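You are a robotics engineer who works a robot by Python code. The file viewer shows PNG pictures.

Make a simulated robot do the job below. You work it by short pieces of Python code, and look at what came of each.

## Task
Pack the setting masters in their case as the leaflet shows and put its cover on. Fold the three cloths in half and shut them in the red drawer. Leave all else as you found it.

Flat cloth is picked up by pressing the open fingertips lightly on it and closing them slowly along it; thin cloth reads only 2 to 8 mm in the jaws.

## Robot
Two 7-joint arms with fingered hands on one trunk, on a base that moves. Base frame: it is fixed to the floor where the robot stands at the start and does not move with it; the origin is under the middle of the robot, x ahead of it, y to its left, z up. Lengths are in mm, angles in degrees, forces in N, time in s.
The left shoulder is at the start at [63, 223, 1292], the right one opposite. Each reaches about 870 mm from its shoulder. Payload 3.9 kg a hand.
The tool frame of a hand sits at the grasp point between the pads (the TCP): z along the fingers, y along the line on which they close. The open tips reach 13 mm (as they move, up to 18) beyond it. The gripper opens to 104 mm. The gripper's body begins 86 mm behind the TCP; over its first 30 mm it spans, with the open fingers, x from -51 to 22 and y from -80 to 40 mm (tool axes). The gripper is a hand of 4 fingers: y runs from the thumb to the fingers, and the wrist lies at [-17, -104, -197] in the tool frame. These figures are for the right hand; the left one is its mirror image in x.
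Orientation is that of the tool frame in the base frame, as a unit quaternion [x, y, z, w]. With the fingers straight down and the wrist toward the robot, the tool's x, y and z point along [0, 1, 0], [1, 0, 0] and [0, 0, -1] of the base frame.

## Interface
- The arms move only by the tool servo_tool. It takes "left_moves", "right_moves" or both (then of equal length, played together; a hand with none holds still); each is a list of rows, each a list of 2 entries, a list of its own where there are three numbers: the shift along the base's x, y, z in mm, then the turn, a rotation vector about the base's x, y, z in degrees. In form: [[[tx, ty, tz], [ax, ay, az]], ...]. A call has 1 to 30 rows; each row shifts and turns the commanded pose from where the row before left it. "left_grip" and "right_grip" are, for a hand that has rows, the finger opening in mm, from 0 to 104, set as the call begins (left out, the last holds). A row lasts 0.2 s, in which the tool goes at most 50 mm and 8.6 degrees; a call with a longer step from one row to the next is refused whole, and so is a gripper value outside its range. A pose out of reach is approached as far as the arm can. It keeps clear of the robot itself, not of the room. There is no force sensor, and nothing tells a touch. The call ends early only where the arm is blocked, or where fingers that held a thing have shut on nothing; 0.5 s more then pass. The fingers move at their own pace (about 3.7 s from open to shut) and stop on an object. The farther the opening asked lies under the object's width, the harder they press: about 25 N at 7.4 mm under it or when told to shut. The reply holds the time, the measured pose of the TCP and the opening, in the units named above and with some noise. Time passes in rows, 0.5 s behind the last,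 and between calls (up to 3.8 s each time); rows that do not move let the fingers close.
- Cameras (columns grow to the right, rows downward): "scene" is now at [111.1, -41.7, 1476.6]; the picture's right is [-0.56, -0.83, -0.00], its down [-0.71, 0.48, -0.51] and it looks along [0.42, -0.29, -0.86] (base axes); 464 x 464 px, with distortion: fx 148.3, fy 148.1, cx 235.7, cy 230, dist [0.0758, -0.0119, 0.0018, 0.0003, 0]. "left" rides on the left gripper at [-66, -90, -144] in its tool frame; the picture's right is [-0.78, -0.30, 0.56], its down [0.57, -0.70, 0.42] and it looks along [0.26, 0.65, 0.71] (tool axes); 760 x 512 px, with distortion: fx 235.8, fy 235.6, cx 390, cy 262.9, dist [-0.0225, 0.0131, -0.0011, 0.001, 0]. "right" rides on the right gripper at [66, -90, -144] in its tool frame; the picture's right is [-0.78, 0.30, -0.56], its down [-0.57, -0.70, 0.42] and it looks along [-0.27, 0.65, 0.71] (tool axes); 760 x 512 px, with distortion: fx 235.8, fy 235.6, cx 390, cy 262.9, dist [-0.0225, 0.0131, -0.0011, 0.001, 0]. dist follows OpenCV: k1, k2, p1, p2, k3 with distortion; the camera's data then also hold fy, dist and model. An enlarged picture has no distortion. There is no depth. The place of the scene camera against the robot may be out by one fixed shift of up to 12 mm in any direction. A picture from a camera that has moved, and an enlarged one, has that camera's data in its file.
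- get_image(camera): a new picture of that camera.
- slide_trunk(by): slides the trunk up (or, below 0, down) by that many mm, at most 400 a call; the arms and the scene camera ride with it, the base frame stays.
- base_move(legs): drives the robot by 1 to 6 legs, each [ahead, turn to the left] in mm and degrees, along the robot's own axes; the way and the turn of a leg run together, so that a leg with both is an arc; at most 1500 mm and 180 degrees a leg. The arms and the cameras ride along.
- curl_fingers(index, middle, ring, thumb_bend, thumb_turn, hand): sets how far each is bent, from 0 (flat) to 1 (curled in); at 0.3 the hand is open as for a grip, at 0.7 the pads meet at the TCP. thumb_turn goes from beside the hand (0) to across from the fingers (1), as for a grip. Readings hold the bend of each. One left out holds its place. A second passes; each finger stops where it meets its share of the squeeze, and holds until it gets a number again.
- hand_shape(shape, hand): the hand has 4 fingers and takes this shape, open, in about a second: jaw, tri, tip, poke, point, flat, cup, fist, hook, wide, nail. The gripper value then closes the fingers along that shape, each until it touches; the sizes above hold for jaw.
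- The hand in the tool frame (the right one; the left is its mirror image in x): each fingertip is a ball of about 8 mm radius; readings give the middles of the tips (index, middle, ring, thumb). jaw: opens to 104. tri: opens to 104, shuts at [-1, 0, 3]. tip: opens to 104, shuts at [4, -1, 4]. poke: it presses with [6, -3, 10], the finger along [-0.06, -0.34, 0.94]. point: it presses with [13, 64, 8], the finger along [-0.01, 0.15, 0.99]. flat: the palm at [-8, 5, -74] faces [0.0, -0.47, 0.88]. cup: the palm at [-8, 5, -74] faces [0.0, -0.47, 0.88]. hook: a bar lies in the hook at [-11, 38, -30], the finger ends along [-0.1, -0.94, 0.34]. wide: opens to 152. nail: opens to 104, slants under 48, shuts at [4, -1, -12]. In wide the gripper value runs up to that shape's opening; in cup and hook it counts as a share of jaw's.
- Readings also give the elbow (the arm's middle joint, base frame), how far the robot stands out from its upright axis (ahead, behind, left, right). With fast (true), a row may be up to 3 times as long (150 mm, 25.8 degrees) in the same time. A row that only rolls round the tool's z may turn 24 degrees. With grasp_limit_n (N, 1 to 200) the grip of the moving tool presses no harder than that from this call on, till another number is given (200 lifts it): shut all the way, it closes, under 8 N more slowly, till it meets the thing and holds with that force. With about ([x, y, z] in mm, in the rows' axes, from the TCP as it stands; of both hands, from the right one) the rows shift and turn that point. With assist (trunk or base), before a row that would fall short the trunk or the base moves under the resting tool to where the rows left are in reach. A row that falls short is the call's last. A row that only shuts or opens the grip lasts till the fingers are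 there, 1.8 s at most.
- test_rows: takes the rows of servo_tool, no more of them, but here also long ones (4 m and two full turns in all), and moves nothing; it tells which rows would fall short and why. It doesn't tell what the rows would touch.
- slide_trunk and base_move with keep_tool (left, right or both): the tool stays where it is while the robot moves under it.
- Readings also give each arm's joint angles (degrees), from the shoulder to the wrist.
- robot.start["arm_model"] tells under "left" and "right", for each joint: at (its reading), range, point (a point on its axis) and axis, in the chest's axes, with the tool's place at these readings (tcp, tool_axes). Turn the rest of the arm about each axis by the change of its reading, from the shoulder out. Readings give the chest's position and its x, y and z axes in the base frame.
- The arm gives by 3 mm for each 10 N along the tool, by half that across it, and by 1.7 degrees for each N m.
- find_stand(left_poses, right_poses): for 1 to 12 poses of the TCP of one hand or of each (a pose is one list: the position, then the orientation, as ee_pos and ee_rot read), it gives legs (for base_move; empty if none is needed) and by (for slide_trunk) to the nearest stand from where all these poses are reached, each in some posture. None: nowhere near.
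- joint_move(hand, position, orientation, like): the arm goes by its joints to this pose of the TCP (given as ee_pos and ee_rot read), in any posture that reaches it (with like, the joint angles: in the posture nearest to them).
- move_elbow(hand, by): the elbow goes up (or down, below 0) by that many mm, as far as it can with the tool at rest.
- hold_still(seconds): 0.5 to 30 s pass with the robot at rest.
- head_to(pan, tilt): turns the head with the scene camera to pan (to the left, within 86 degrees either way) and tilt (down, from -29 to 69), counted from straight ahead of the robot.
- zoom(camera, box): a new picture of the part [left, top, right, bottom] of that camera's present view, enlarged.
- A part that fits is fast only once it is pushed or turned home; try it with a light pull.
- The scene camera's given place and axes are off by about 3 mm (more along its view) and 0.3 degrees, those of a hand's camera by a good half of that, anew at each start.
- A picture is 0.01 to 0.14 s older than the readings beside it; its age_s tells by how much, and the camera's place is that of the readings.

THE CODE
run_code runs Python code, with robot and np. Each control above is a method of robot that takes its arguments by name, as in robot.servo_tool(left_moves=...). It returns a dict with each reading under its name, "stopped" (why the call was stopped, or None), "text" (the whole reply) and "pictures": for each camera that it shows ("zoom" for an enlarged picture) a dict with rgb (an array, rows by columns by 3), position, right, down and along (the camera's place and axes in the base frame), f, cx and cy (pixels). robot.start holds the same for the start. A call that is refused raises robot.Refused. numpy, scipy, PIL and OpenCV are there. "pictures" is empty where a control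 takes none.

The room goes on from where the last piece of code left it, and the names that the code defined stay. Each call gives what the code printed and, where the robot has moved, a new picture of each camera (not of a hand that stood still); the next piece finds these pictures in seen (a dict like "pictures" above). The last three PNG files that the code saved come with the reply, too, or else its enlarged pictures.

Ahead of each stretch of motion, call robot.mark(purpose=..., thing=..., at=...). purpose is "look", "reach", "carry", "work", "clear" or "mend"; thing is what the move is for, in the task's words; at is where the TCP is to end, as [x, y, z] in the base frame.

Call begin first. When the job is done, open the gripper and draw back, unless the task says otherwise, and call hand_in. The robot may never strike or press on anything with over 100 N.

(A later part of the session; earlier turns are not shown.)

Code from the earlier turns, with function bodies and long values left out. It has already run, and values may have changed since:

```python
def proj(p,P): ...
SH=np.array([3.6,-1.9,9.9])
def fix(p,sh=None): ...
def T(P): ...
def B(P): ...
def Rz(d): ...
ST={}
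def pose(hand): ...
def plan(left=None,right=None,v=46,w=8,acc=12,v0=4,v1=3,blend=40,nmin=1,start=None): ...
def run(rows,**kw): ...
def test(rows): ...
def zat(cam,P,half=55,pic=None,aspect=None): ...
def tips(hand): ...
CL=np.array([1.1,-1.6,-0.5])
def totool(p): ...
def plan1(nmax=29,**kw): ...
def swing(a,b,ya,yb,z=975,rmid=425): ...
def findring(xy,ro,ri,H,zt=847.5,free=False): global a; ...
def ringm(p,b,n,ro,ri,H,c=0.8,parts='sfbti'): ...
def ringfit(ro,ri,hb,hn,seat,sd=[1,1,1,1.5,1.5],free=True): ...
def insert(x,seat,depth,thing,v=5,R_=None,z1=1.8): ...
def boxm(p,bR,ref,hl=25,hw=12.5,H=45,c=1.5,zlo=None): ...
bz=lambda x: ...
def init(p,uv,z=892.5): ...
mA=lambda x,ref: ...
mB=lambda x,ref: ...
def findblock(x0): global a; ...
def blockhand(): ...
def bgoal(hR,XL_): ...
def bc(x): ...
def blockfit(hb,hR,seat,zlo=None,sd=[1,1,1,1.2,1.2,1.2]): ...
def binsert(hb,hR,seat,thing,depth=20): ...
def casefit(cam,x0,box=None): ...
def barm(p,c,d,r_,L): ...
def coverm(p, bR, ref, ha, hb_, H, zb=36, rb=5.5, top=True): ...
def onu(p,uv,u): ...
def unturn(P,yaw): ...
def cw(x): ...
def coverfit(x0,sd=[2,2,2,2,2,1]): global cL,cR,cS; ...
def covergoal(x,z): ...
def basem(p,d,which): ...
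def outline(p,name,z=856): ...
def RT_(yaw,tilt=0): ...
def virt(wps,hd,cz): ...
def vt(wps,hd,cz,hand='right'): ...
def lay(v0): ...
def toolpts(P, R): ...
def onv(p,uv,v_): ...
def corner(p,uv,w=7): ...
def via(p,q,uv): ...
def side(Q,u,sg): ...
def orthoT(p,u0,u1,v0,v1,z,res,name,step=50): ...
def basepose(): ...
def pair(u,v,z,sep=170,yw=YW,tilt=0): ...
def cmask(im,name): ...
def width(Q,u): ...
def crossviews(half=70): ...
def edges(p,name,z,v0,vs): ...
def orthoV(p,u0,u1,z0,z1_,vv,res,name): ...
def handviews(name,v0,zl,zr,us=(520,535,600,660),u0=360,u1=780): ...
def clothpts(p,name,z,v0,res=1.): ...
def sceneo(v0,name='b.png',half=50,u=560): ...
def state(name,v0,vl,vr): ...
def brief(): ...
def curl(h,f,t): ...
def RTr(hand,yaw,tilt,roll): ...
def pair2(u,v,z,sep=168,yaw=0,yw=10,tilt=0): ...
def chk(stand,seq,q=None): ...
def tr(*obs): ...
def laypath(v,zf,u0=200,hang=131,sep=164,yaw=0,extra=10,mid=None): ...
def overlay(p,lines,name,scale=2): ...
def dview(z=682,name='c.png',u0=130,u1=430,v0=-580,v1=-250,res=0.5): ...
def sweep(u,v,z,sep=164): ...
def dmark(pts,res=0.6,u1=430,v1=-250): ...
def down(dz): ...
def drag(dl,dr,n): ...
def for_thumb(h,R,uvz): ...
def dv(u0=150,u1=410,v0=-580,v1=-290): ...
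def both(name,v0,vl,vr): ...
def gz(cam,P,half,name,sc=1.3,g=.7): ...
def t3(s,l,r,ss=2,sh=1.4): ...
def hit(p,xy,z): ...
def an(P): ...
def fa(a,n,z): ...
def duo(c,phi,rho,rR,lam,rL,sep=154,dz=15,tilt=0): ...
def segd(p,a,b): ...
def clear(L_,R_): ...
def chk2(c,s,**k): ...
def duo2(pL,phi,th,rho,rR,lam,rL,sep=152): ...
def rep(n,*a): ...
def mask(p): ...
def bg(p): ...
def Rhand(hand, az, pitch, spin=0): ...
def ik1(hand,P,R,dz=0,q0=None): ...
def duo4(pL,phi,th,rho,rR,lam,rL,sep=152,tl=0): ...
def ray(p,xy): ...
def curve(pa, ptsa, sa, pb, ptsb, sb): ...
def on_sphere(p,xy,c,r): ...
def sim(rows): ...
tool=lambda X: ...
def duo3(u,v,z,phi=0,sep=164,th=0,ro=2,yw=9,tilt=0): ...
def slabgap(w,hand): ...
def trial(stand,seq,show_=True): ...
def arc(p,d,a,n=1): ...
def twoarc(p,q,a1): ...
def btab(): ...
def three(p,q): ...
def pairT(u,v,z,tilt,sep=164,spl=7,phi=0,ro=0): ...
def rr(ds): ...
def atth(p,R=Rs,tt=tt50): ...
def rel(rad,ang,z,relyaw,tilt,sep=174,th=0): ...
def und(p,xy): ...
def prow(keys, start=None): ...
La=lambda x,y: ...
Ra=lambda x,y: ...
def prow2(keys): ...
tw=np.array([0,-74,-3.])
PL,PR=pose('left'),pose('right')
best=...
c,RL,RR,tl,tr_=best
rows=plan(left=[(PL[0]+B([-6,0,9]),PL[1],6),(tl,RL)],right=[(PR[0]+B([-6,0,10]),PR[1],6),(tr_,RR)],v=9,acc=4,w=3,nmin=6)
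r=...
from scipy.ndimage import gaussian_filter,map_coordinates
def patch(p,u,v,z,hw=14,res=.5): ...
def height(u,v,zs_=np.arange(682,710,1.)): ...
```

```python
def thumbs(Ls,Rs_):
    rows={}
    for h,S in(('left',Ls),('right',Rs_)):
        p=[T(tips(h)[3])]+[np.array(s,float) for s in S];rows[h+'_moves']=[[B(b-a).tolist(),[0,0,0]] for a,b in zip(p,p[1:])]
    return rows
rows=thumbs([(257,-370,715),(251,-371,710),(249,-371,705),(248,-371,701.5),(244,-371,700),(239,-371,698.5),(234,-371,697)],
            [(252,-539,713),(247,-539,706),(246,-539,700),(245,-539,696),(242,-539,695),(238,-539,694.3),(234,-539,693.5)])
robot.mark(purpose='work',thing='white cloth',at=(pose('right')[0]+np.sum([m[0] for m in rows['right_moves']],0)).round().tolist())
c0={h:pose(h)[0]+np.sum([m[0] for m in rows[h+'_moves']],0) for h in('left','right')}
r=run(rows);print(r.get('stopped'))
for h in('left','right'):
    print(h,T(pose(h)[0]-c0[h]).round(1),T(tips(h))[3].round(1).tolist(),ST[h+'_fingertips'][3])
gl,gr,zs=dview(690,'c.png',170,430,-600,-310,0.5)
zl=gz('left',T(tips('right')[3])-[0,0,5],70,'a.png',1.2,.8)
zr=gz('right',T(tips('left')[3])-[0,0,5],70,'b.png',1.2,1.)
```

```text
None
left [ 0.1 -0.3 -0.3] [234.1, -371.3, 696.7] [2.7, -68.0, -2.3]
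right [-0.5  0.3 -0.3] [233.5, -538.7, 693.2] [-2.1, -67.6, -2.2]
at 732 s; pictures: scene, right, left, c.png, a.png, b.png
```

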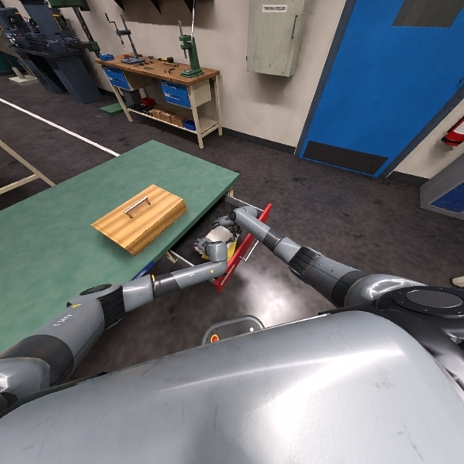

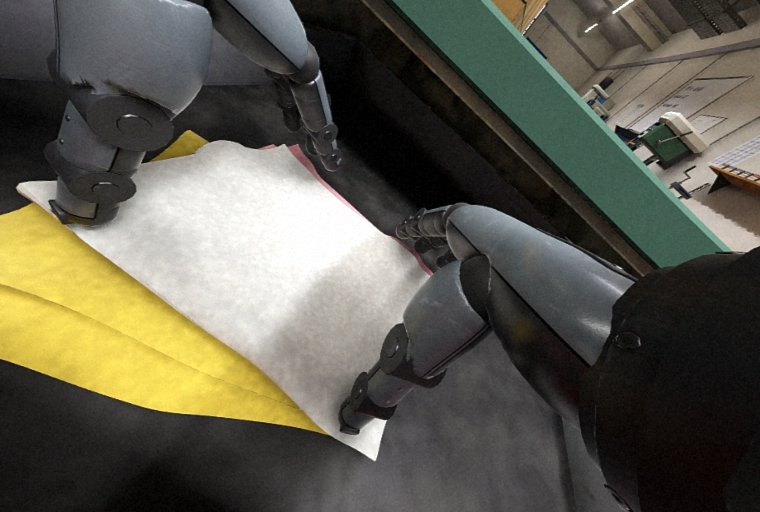

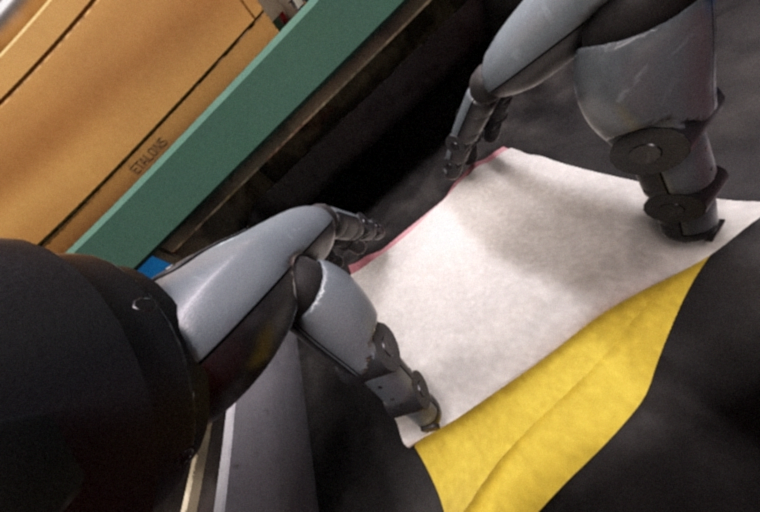

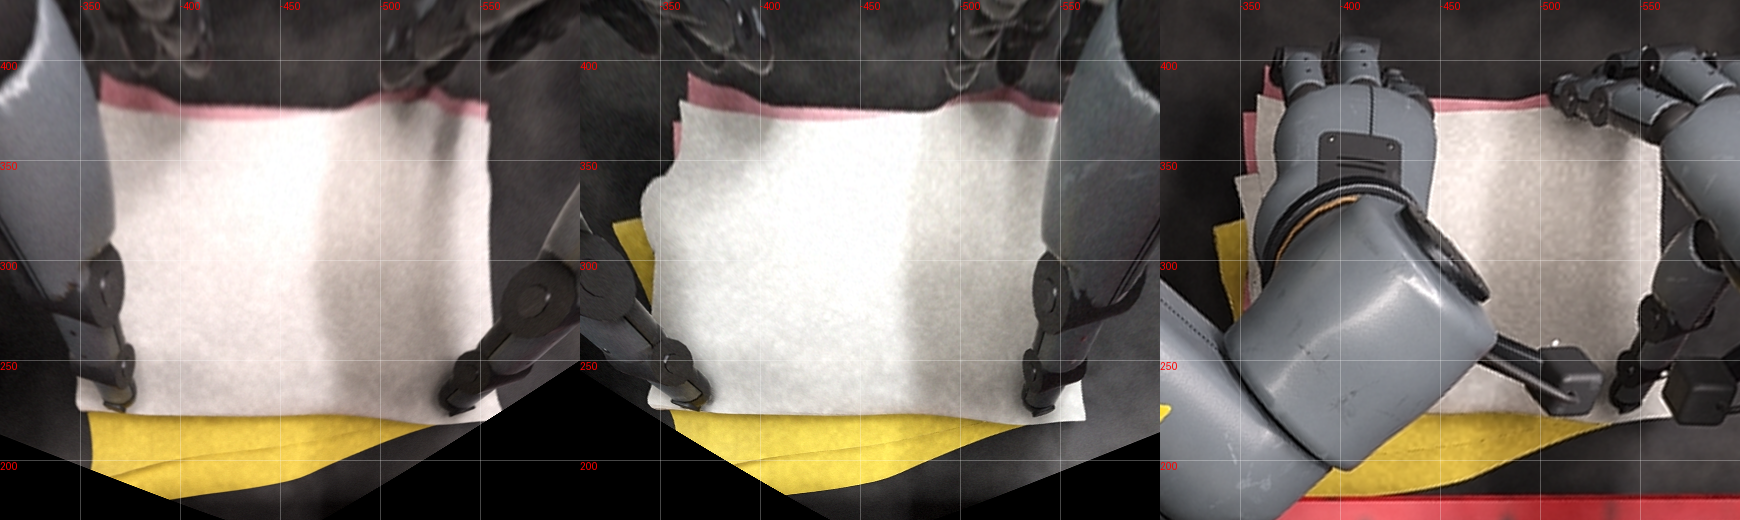

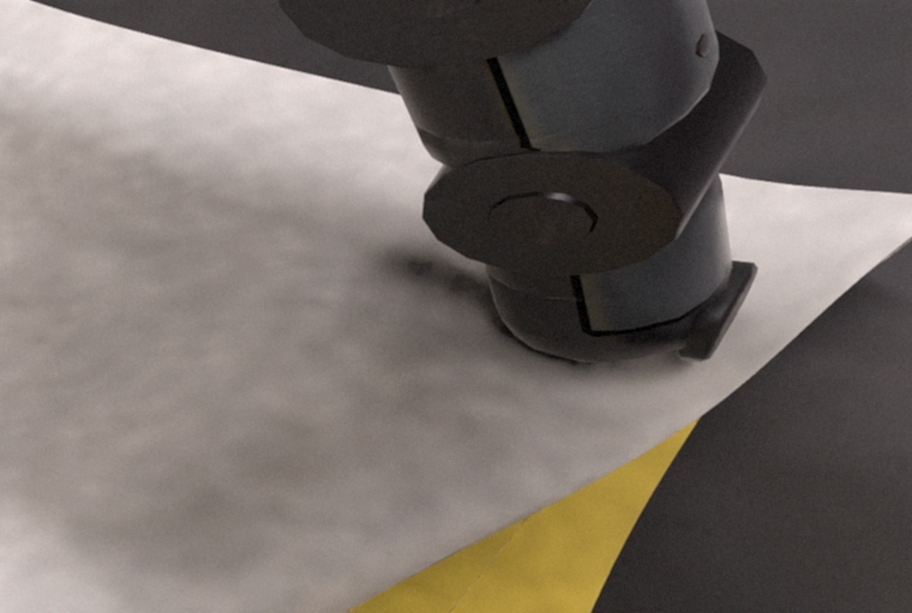

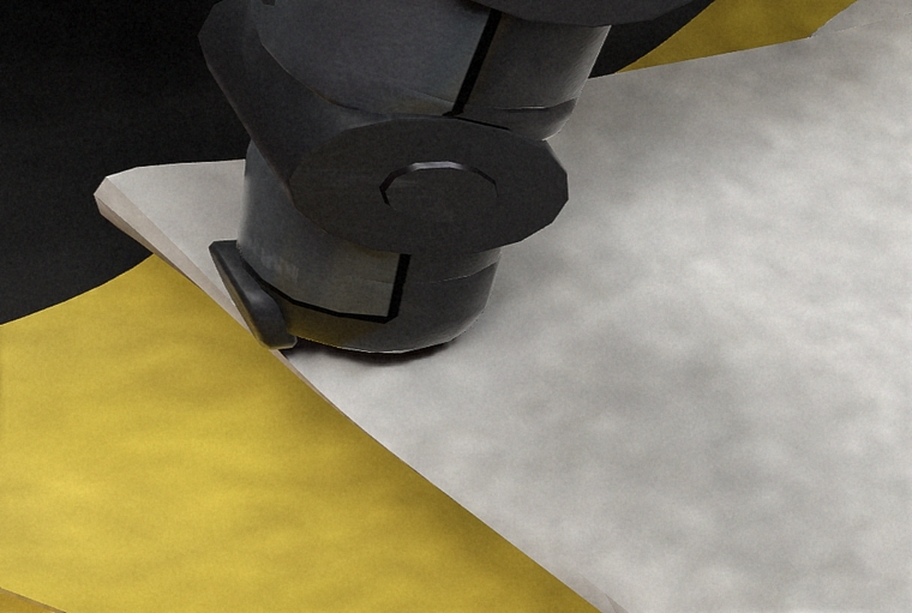

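```python
def roll(Ls,Rs_):
    rows=thumbs(Ls,Rs_)
    robot.mark(purpose='work',thing='white cloth',at=(pose('right')[0]+np.sum([m[0] for m in rows['right_moves']],0)).round().tolist())
    c0={h:pose(h)[0]+np.sum([m[0] for m in rows[h+'_moves']],0) for h in('left','right')}
    r=run(rows);print(r.get('stopped'))
    for h in('left','right'):
        print(h,T(pose(h)[0]-c0[h]).round(1),T(tips(h))[3].round(1).tolist(),ST[h+'_fingertips'][3])
    g=dview(690,'c.png',170,430,-600,-310,0.5)
    zl=gz('left',T(tips('right')[3])-[0,0,5],70,'a.png',1.,.8)
    zr=gz('right',T(tips('left')[3])-[0,0,5],70,'b.png',1.,1.)
    return g
g=roll([(234,-371,694),(233,-371,693),(230,-371,692.6),(227,-371,692.3),(224,-371,692)],[(233.5,-539,691),(232.5,-539,690),(229.5,-539,689.7),(226.5,-539,689.5),(223.5,-539,689.3)])
```

```text
None
left [-0.3  0.6  0.3] [223.7, -370.4, 692.3] [2.7, -68.0, -2.3]
right [0.  0.3 1.1] [222.1, -539.1, 690.6] [-2.0, -69.0, -2.2]
at 733 s; pictures: scene, right, left, c.png, a.png, b.png
```

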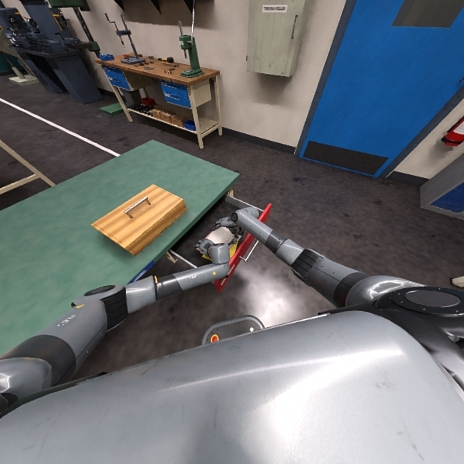

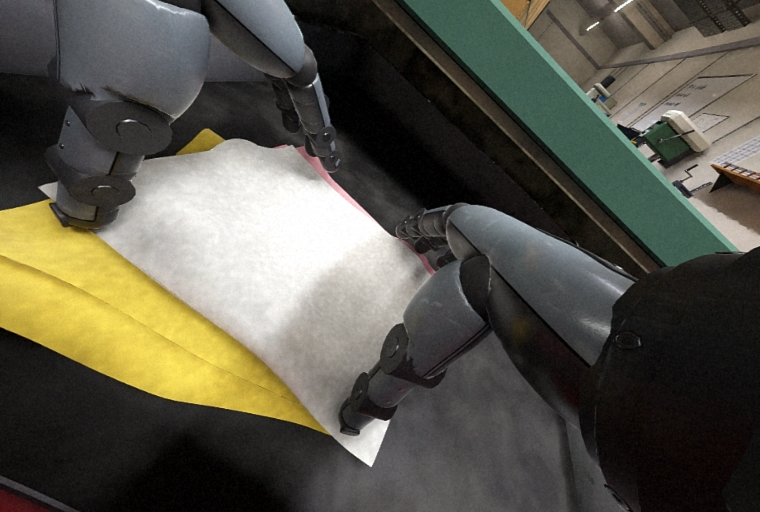

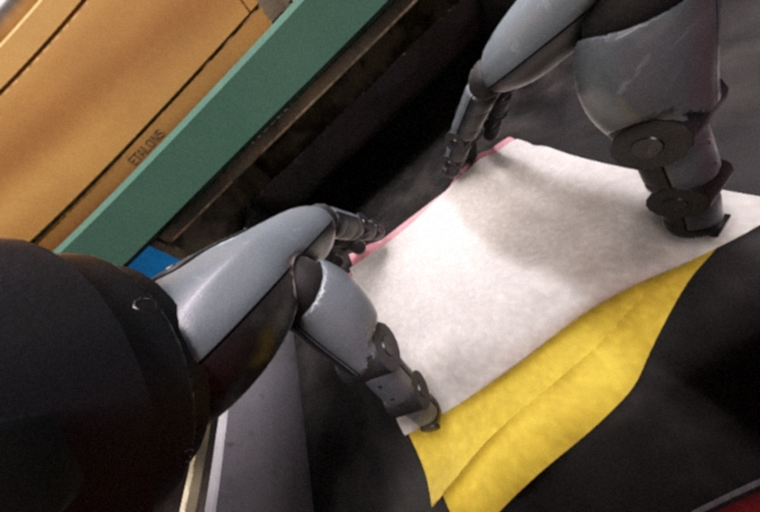

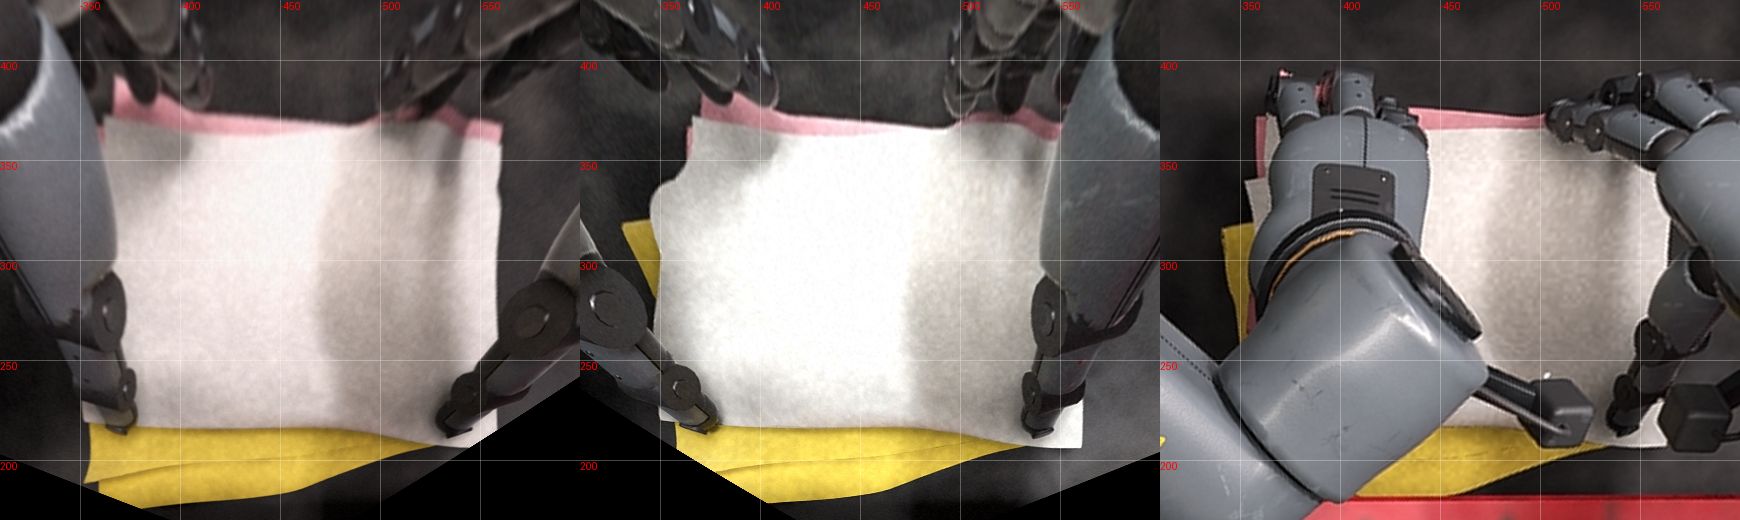

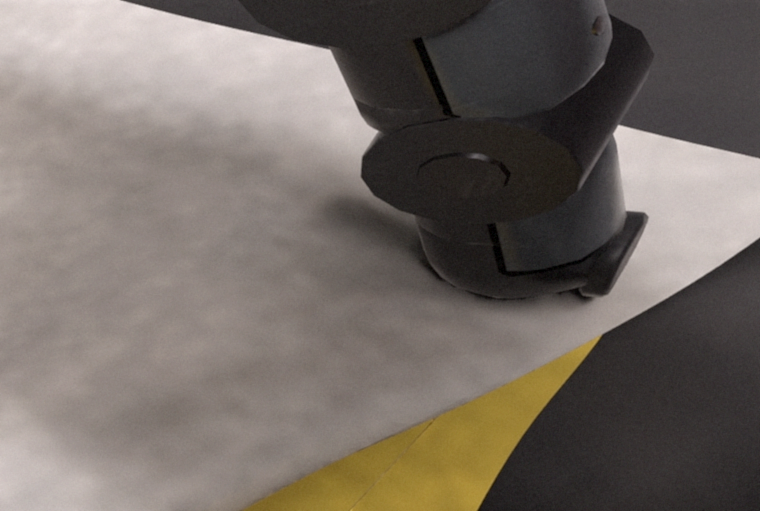

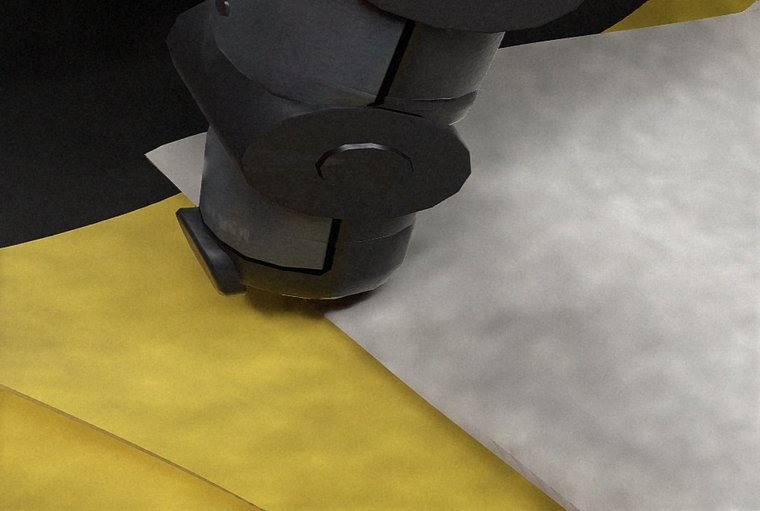

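```python
g=roll([(224,-371,701),(236,-371,707),(250,-371,705),(251,-371,698),(249,-371,696),(244,-371,694.8),(239,-371,693.8),(234,-371,693),(229,-371,692.5)],
       [(222,-539,699),(230,-539,704),(238,-539,701),(238,-539,695),(237,-539,693.3),(234,-539,692.9),(231,-539,692.5),(228,-539,692.2),(225,-539,692)])
```

```text
None
left [-0.1 -0.8 -0.2] [228.9, -371.8, 692.3] [2.7, -68.0, -2.3]
right [ 0.3 -0.1 -0.3] [226.4, -538.6, 691.6] [-1.7, -67.8, -2.0]
at 736 s; pictures: scene, right, left, c.png, a.png, b.png
```

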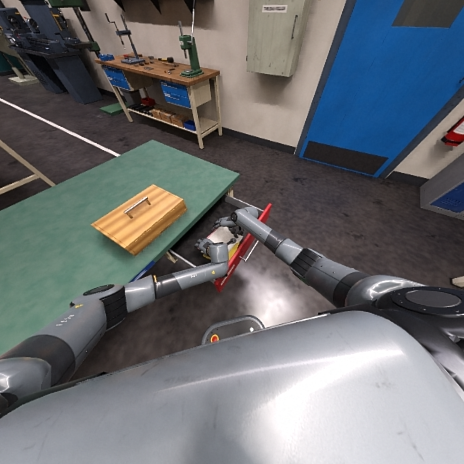

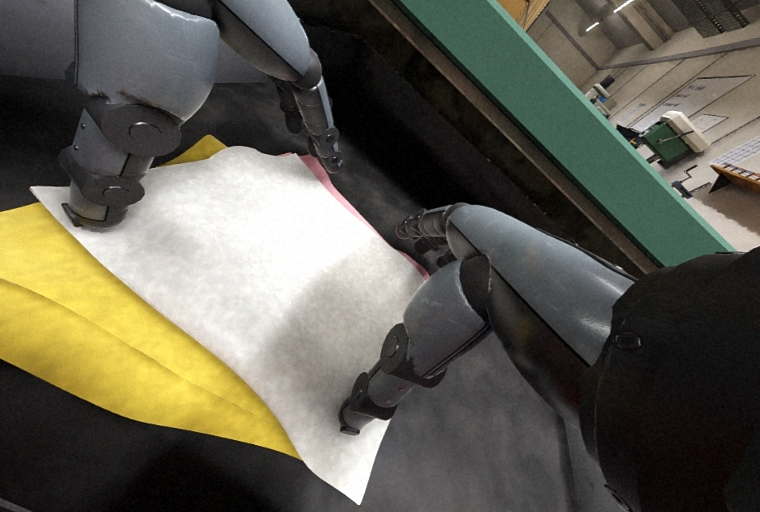

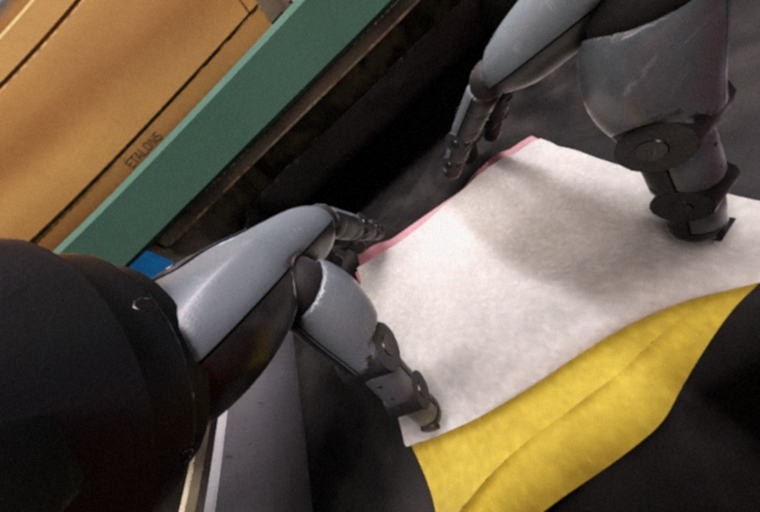

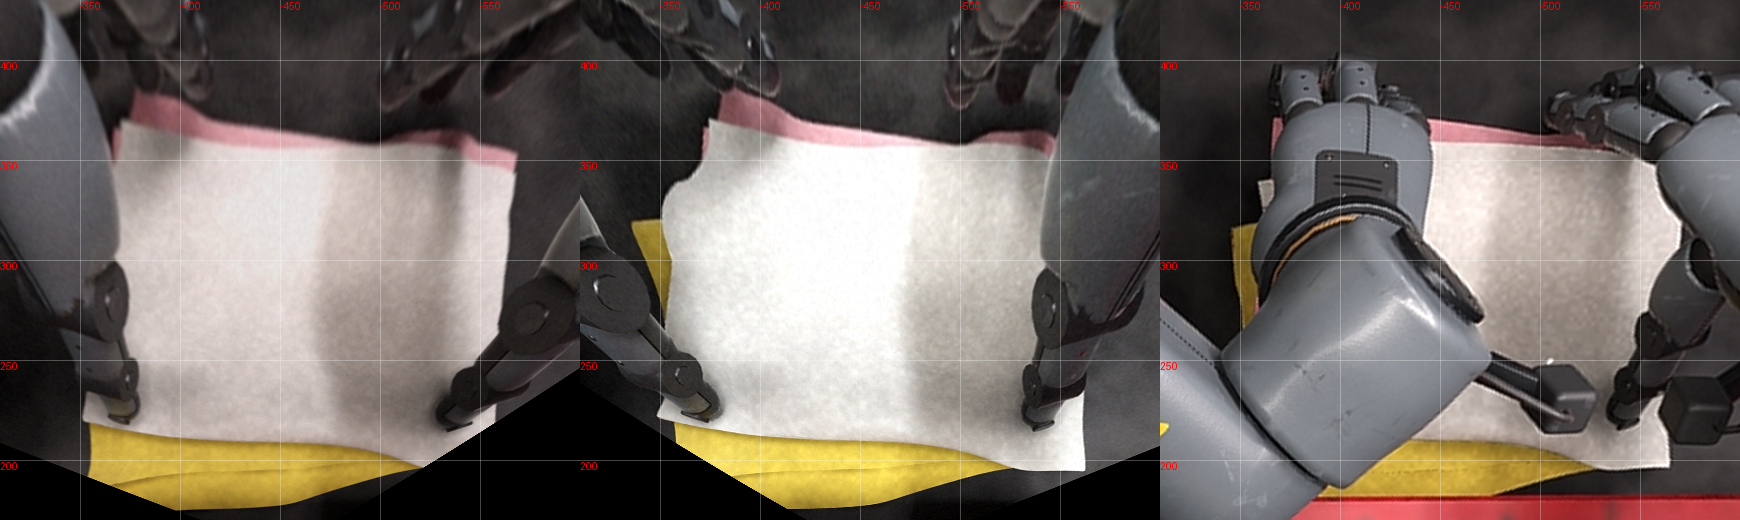

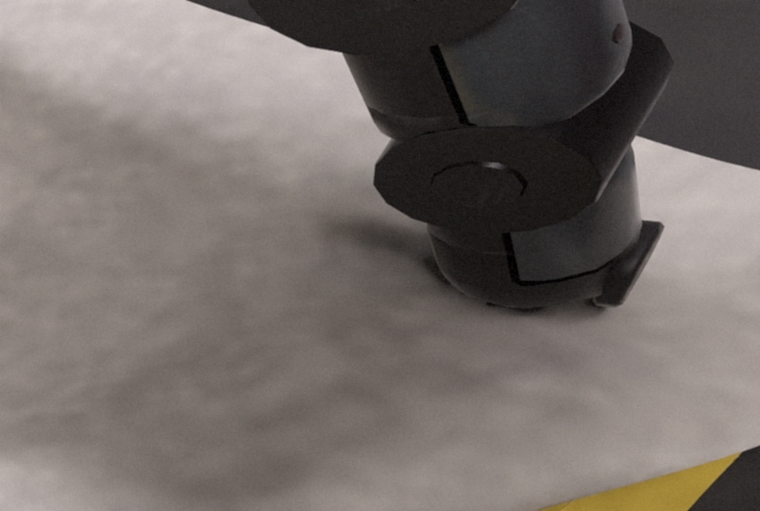

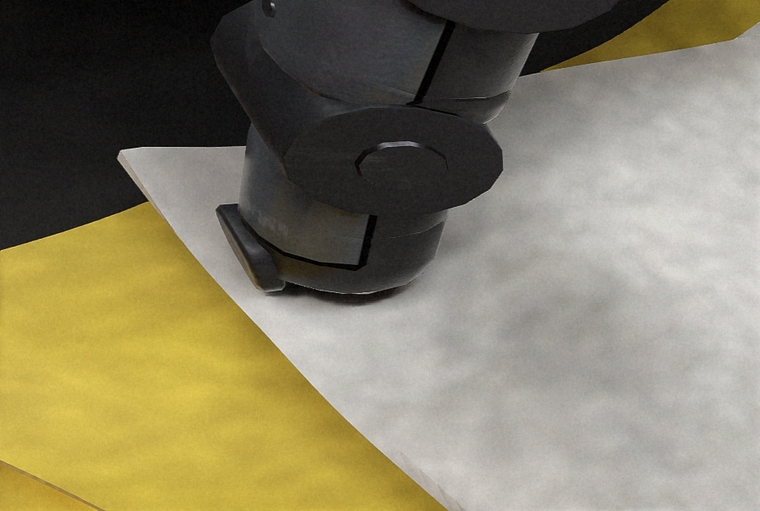

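```python
print(hit(g[1],und(g[1],(227,146)),686),hit(g[1],und(g[1],(245,147)),686))
ti=np.array([-11.3,51.5,3.4]);tb=np.array([0,-52.5,2.])
RL=RTr('left',15,0,3);print(T(RL@(ti-tb)))
tl=B([330,-358,704])-RL@ti
PR=pose('right');tr_=PR[0]+B([0,-62,22]);RR=PR[1]
print(T(tl),T(tl+RL@tb),clear((tl,RL),(tr_,RR)),slabgap((tl,RL),'left'),slabgap((tr_,RR),'right'))
PL=pose('left')
rows=plan(left=[(PL[0]+B([0,0,11]),PL[1],5),(tl+[0,0,3],RL,2),(tl,RL)],right=[(PR[0]+B([0,-3,14]),PR[1],8),(tr_,RR)],v=14,acc=5,w=5,nmin=8)
print(sim(rows));r=test(rows)
zs=gz('scene',[330,-360,688],10,'a.png',1.6,.9);zr=gz('right',[330,-360,688],45,'b.png',1.2,1.3)
```

```text
[ 324.7 -345.9  686. ] [ 337.1 -351.   686. ]
[103.4  16.1  -2. ]
[ 277.4 -360.6  708. ] [ 226.6 -374.1  706. ] [63. 63.] 79 67
[(142, 29), (148, 29), (163, 34), (180, 40), (196, 46), (212, 53), (223, 59), (228, 63)]
8 rows: every row is in reach
left fingertips at the last pose, as now bent (base frame): [[402.0, -299.0, 714.0], [397.0, -274.0, 711.0], [383.0, -252.0, 717.0], [263.0, -341.0, 710.0]]
right fingertips at the last pose, as now bent (base frame): [[443.0, -504.0, 729.0], [455.0, -526.0, 723.0], [459.0, -553.0, 725.0], [310.0, -562.0, 713.0]]
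at 736 s; pictures: scene, a.png, b.png
```

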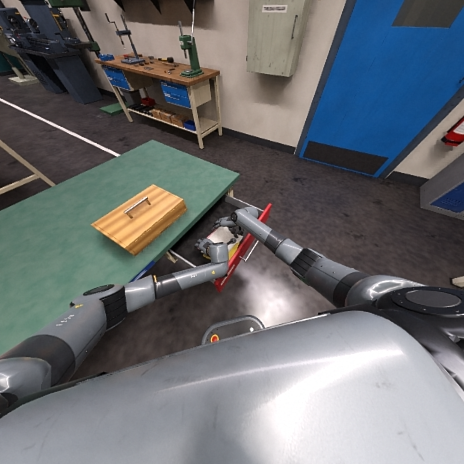

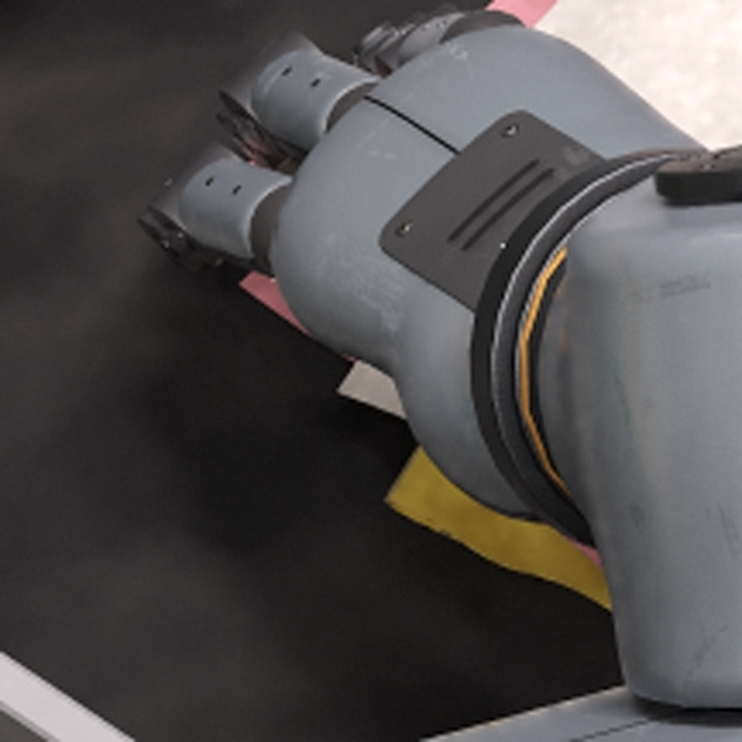

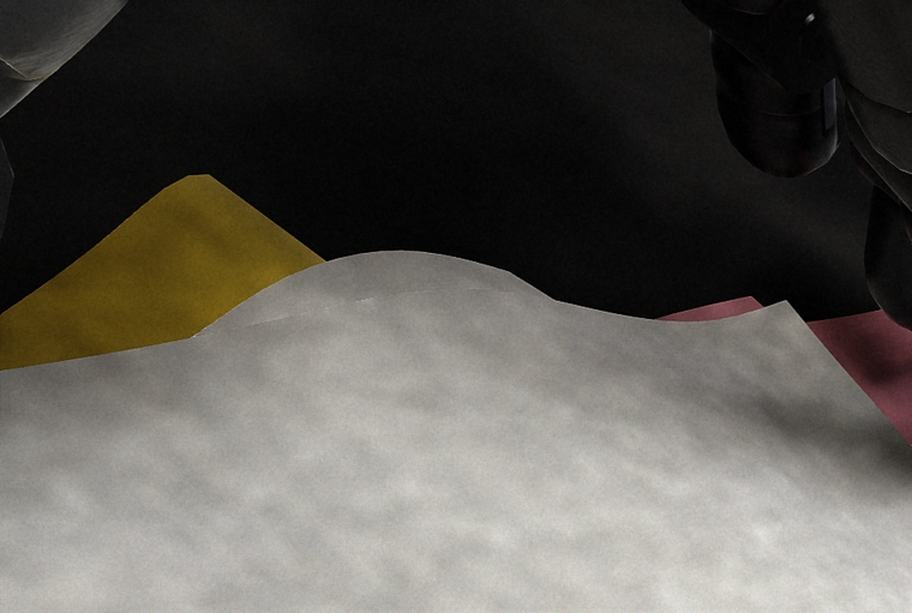

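```python
fs=fix(zs,Rz(ST['robot x, y, heading'][2])@SH);fr=zr
print('corner',t3((338,392),None,(510,271),1.6,1.2))
c=curve(fr,[(470,260),(430,253),(400,250)],1.2,fs,[(338,392),(370,404),(404,417),(440,432)],1.6)
print('yellow',t3((386,497),None,(200,174),1.6,1.2),'pink',t3((240,283),None,(752,296),1.6,1.2))
for z in(688,692,696): print(z,'upper side edge',[hit(fr,(x/1.2,y/1.2),z)[:2].round().astype(int).tolist() for x,y in[(195,338),(280,315),(370,299),(450,289),(510,290),(556,300),(660,320),(787,300)]])
```

```text
corner (array([ 339.5, -359.3,  690.6]), [0.8, 0.8])
(470, 260) [ 331.3 -360.   694.6] 0.0
(430, 253) [ 325.2 -360.1  697.2] 0.0
(400, 250) [ 321.  -360.2  698.8] 0.0
yellow (array([ 312.8, -344.5,  698.4]), [1.6, 1.6]) pink (array([ 374.3, -368.8,  685. ]), [1.3, 1.3])
688 upper side edge [[301, -355], [312, -355], [322, -356], [332, -357], [339, -360], [343, -363], [352, -370], [373, -373]]
692 upper side edge [[298, -358], [308, -358], [319, -359], [328, -361], [334, -363], [338, -366], [348, -373], [368, -376]]
696 upper side edge [[295, -362], [305, -362], [315, -363], [324, -364], [330, -367], [334, -370], [344, -376], [363, -380]]
at 736 s; pictures: none, as the robot has not moved
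```

```python
ti=np.array([-11.2,49.8,3.3]);tb=np.array([0,-50.6,2.])
RL=RTr('left',16.8,0,3)
tl=B([336,-362,709])-RL@ti
tr_=PR[0]+B([0,-45,20]);print(T(tl+RL@tb))
rows=plan(left=[(PL[0]+B([0,0,13]),PL[1],5),(tl+[0,0,2],RL,2),(tl,RL)],right=[(PR[0]+B([0,-3,14]),PR[1],8),(tr_,RR)],v=14,acc=5,w=5,nmin=8)
print(sim(rows));r=test(rows)
if 'every row' in r['text'] and min(c for d,c in sim(rows))>12:
    robot.mark(purpose='mend',thing='white cloth',at=tl.round().tolist())
    first={h:m[:2] for h,m in rows.items()};rest={h:m[2:] for h,m in rows.items()}
    print(np.sum([m[0] for m in first['left_moves']],0))
    r=run(first);r=run(rest,left_grip=84);print(r.get('stopped'))
for h in('left','right'):
    print(h,T(pose(h)[0]).round(1),T(tips(h)).round(1).tolist(),ST[h+'_fingertips'],ST[h+'_joint angles'])
zs=gz('scene',[330,-360,688],10,'a.png',1.6,.9);zr=gz('right',[336,-362,695],45,'b.png',1.4,.7);zl=gz('left',[336,-362,695],45,'c.png',1.4,.7)
fs=fix(zs,Rz(ST['robot x, y, heading'][2])@SH);fr=zr;fl=zl
for p,s in((fs,1.6),(fl,1.4),(fr,1.4)): print([np.round(np.array(proj(p,t))*s).tolist() for t in tips('left')])
```

```text
[ 236.7 -380.4  710.9]
[(142, 28), (144, 29), (151, 25), (162, 27), (174, 30), (185, 34), (195, 38), (202, 41), (205, 43)]
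9 rows: every row is in reach
left fingertips at the last pose, as now bent (base frame): [[410.0, -301.0, 719.0], [404.0, -276.0, 716.0], [389.0, -254.0, 722.0], [273.0, -347.0, 715.0]]
right fingertips at the last pose, as now bent (base frame): [[441.0, -487.0, 727.0], [452.0, -509.0, 720.0], [456.0, -536.0, 723.0], [308.0, -545.0, 711.0]]
[-1.   1.3 12.6]
None
left [ 285.1 -365.8  713. ] [[334.5, -362.1, 708.3], [329.9, -339.9, 709.8], [323.7, -319.4, 715.2], [236.3, -380.2, 710.0]] [[-10.8, 48.4, 4.1], [11.8, 50.3, 3.8], [33.5, 50.3, -0.5], [0.0, -50.9, 3.1]] [35.7, 13.3, -72.2, 77.0, 13.1, -103.4, 131.1]
right [ 292.6 -570.5  713.5] [[366.0, -545.6, 727.1], [373.4, -569.1, 720.2], [373.5, -595.6, 723.1], [226.0, -582.9, 710.6]] [[13.7, 77.2, -7.2], [-11.1, 80.3, -1.8], [-37.0, 76.5, -6.8], [-1.7, -67.8, -2.0]] [36.2, 16.6, -29.5, 55.7, 62.8, -50.6, -43.7]
[[352.0, 357.0], [293.0, 453.0], [240.0, 542.0], [819.0, 531.0]]
[[468.0, 319.0], [311.0, 418.0], [149.0, 507.0], [719.0, 1270.0]]
[[514.0, 245.0], [283.0, 79.0], [23.0, -131.0], [-686.0, 601.0]]
at 739 s; pictures: scene, right, left, a.png, b.png, c.png
```

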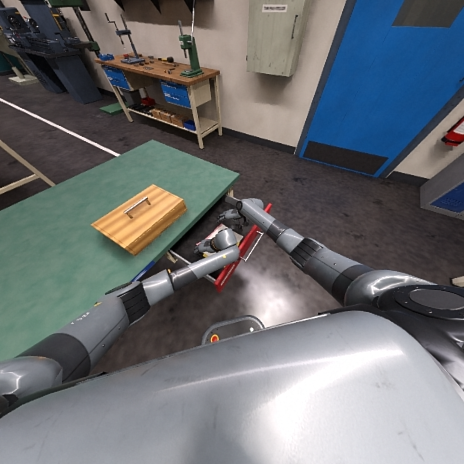

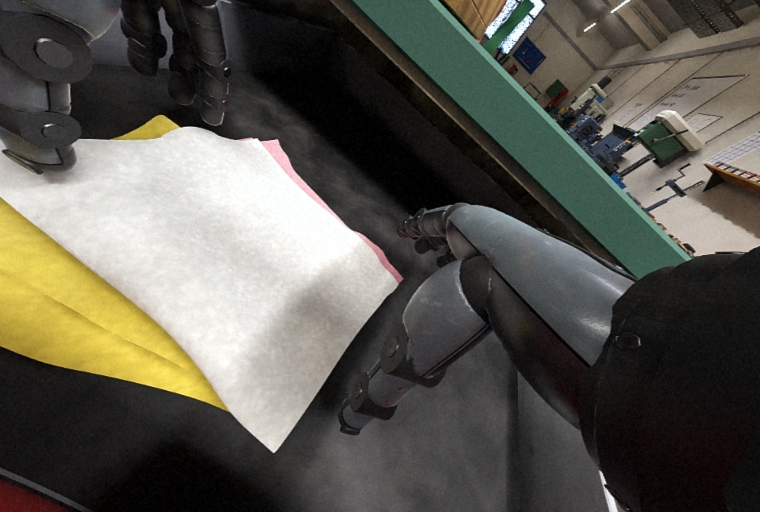

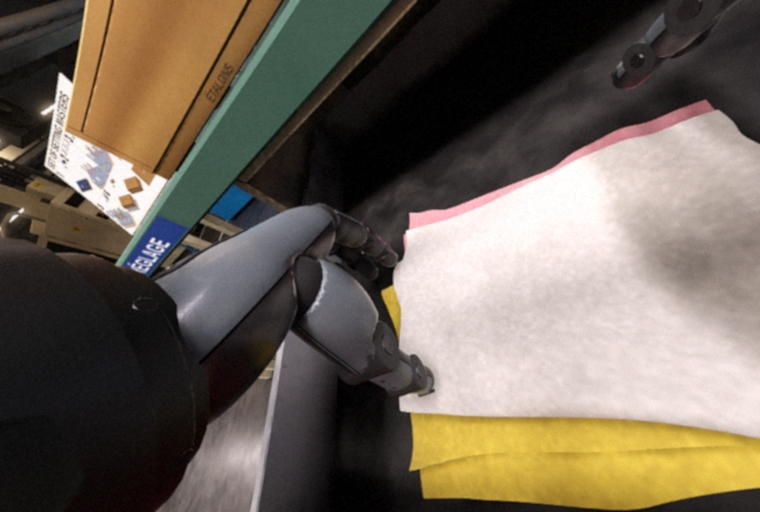

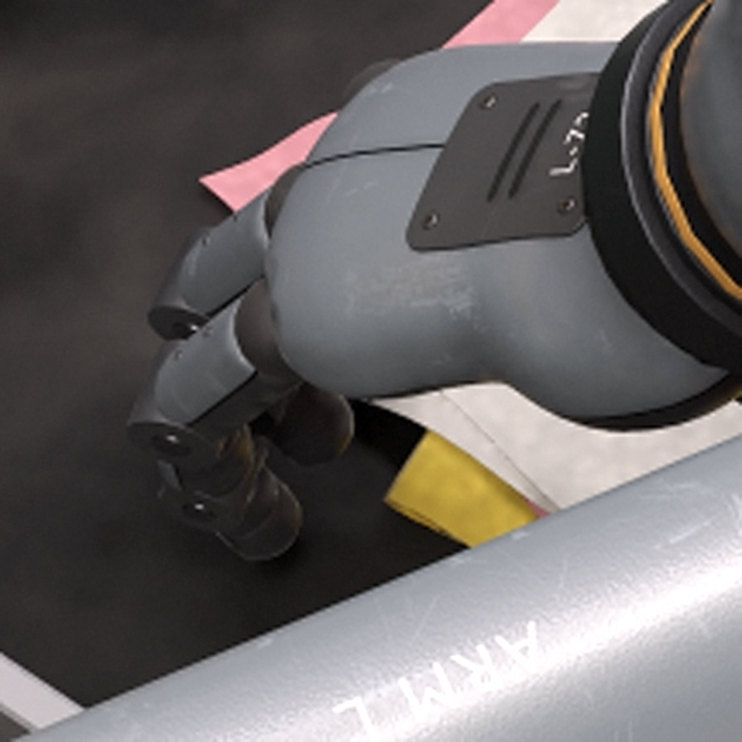

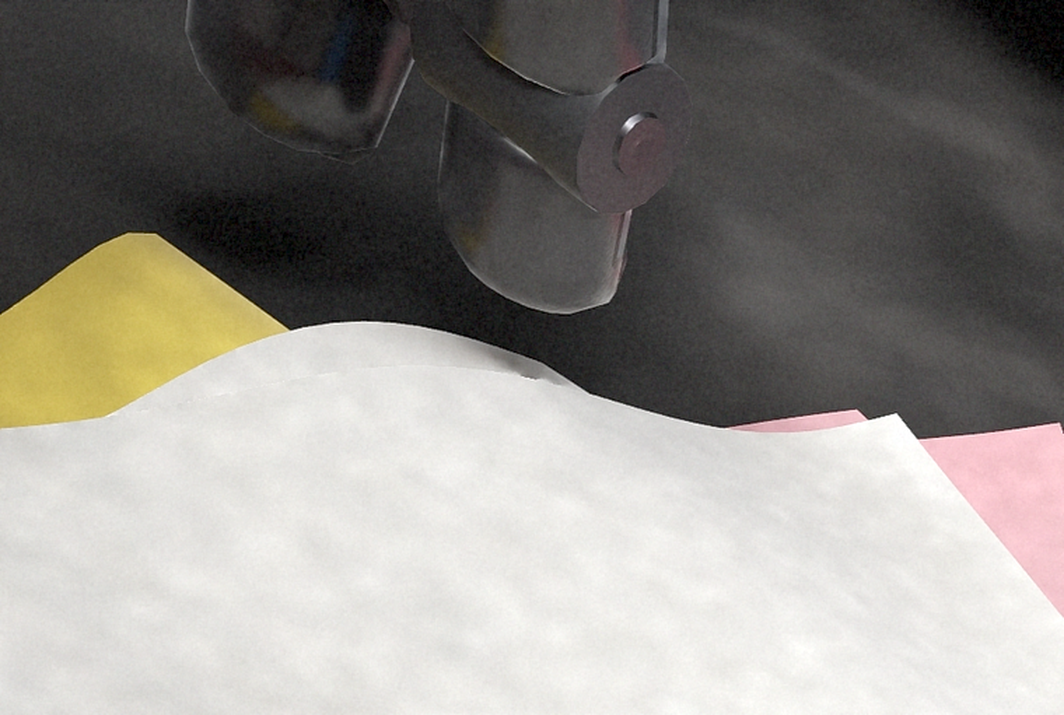

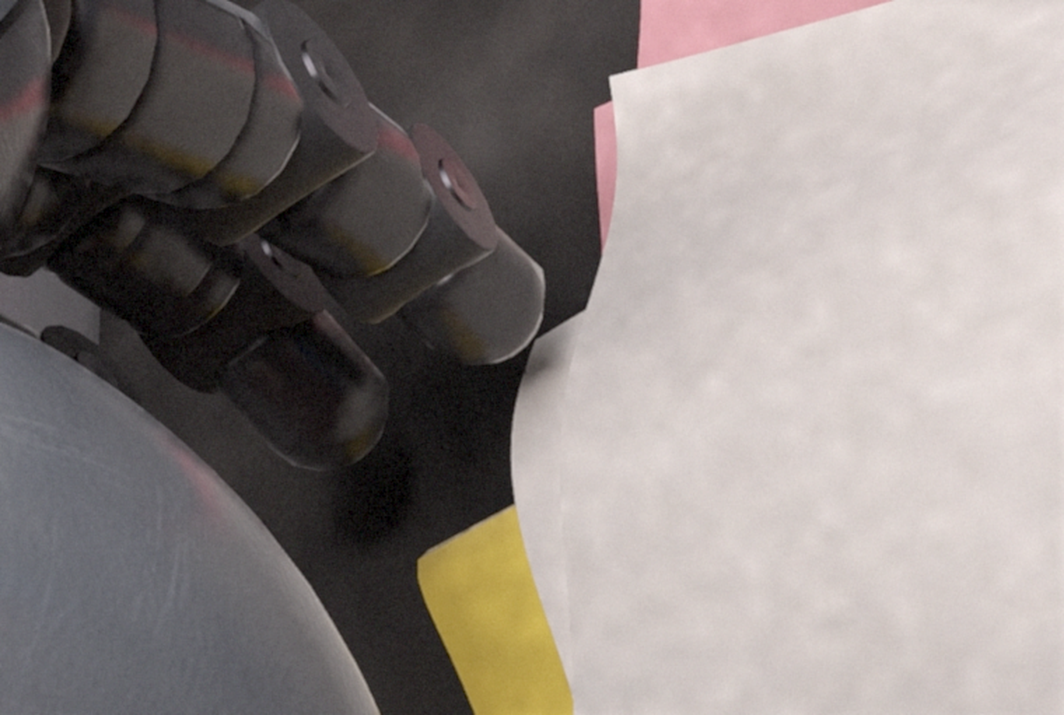

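```python
fl=fix(zl,pose('left')[1]@CL)
print('ball',t3(None,(485,305),(535,228)))
print('corner',t3(None,(535,339),(541,363)),'cross',t3(None,(586,309),(590,394)),'upper corner',t3(None,(610,76),(896,414)),'pink low',t3(None,(595,108),(857,410)),'yellow',t3(None,(420,558),(145,232)))
print('lower side');c=curve(fr,[(500,349),(440,331),(370,321),(290,329),(200,367)],1.4,fl,[(535,339),(520,385),(511,440),(514,500),(530,570),(555,655),(574,714)],1.4)
print('upper side');c=curve(fr,[(650,410),(590,394),(540,379),(480,369),(400,365),(300,376)],1.4,fl,[(616,190),(603,255),(586,309),(572,365),(563,420),(562,480),(568,560),(574,700)],1.4)
```

```text
ball (array([ 329.3, -368.9,  715.7]), [1.1, 1.1])
corner (array([ 339.5, -359.2,  691.4]), [0.4, 0.4]) cross (array([ 336.1, -369.8,  696.7]), [0.0, 0.0]) upper corner (array([ 376.4, -372. ,  687.2]), [0.4, 0.4]) pink low (array([ 374.8, -367.9,  684.8]), [0.4, 0.4]) yellow (array([ 310.2, -347.6,  701.9]), [0.0, 0.0])
lower side
(500, 349) [ 334.3 -360.2  695. ] 0.0
(440, 331) [ 327.5 -360.7  698.6] 0.0
(370, 321) [ 320.5 -360.5  700.8] 0.0
(290, 329) [ 312.7 -360.6  701.3] 0.0
(200, 367) [ 304.7 -360.   698.2] 0.0
upper side
(650, 410) [ 342.8 -370.6  693.9] 0.1
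(590, 394) [ 336.1 -369.8  696.7] 0.0
(540, 379) [ 330.  -370.2  700. ] 0.0
(480, 369) [ 324.1 -369.6  701.8] 0.0
(400, 365) [ 316.7 -368.6  702.9] 0.0
(300, 376) [ 308.  -367.7  702.7] 0.0
at 739 s; pictures: none, as the robot has not moved
```

```python
ti=np.array(ST['left_fingertips'][0]);tb=np.array(ST['left_fingertips'][3])
RL=RTr('left',16.8,-1.5,3)
tl=B([331.5,-363.5,688.5])-RL@ti;print(T(tl+RL@tb))
robot.mark(purpose='reach',thing='white cloth',at=tl.round().tolist())
rows=plan(left=[(tl+[0,0,14],RL,2),(tl,RL)],v=5,acc=3,w=2,v0=3,v1=2,nmin=5)
r=run(rows);print(r.get('stopped'));cz={'left':tl[2]}
def rep():
    print('defl',T(pose('left')[0]-tl).round(1),T(tips('left')).round(1).tolist(),ST['left_fingertips'],ST['left_finger_gap'])
rep()
zr=gz('right',[332,-362,688],45,'b.png',1.2,.7);zl=gz('left',[332,-362,688],45,'c.png',1.2,.7);z2=gz('right',T(tips('left')[3])-[0,0,5],55,'a.png',1.2,1.)
```

```text
[ 233.4 -381.9  692.7]
None
defl [ 0.1 -0.7  0.9] [[333.1, -364.1, 689.5], [327.1, -342.2, 691.2], [321.0, -321.6, 696.6], [233.5, -382.4, 693.1]] [[-11.0, 49.9, 4.4], [11.8, 50.3, 3.8], [33.5, 50.3, -0.5], [0.0, -50.9, 3.1]] 84.2
at 740 s; pictures: scene, left, b.png, c.png, a.png
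```

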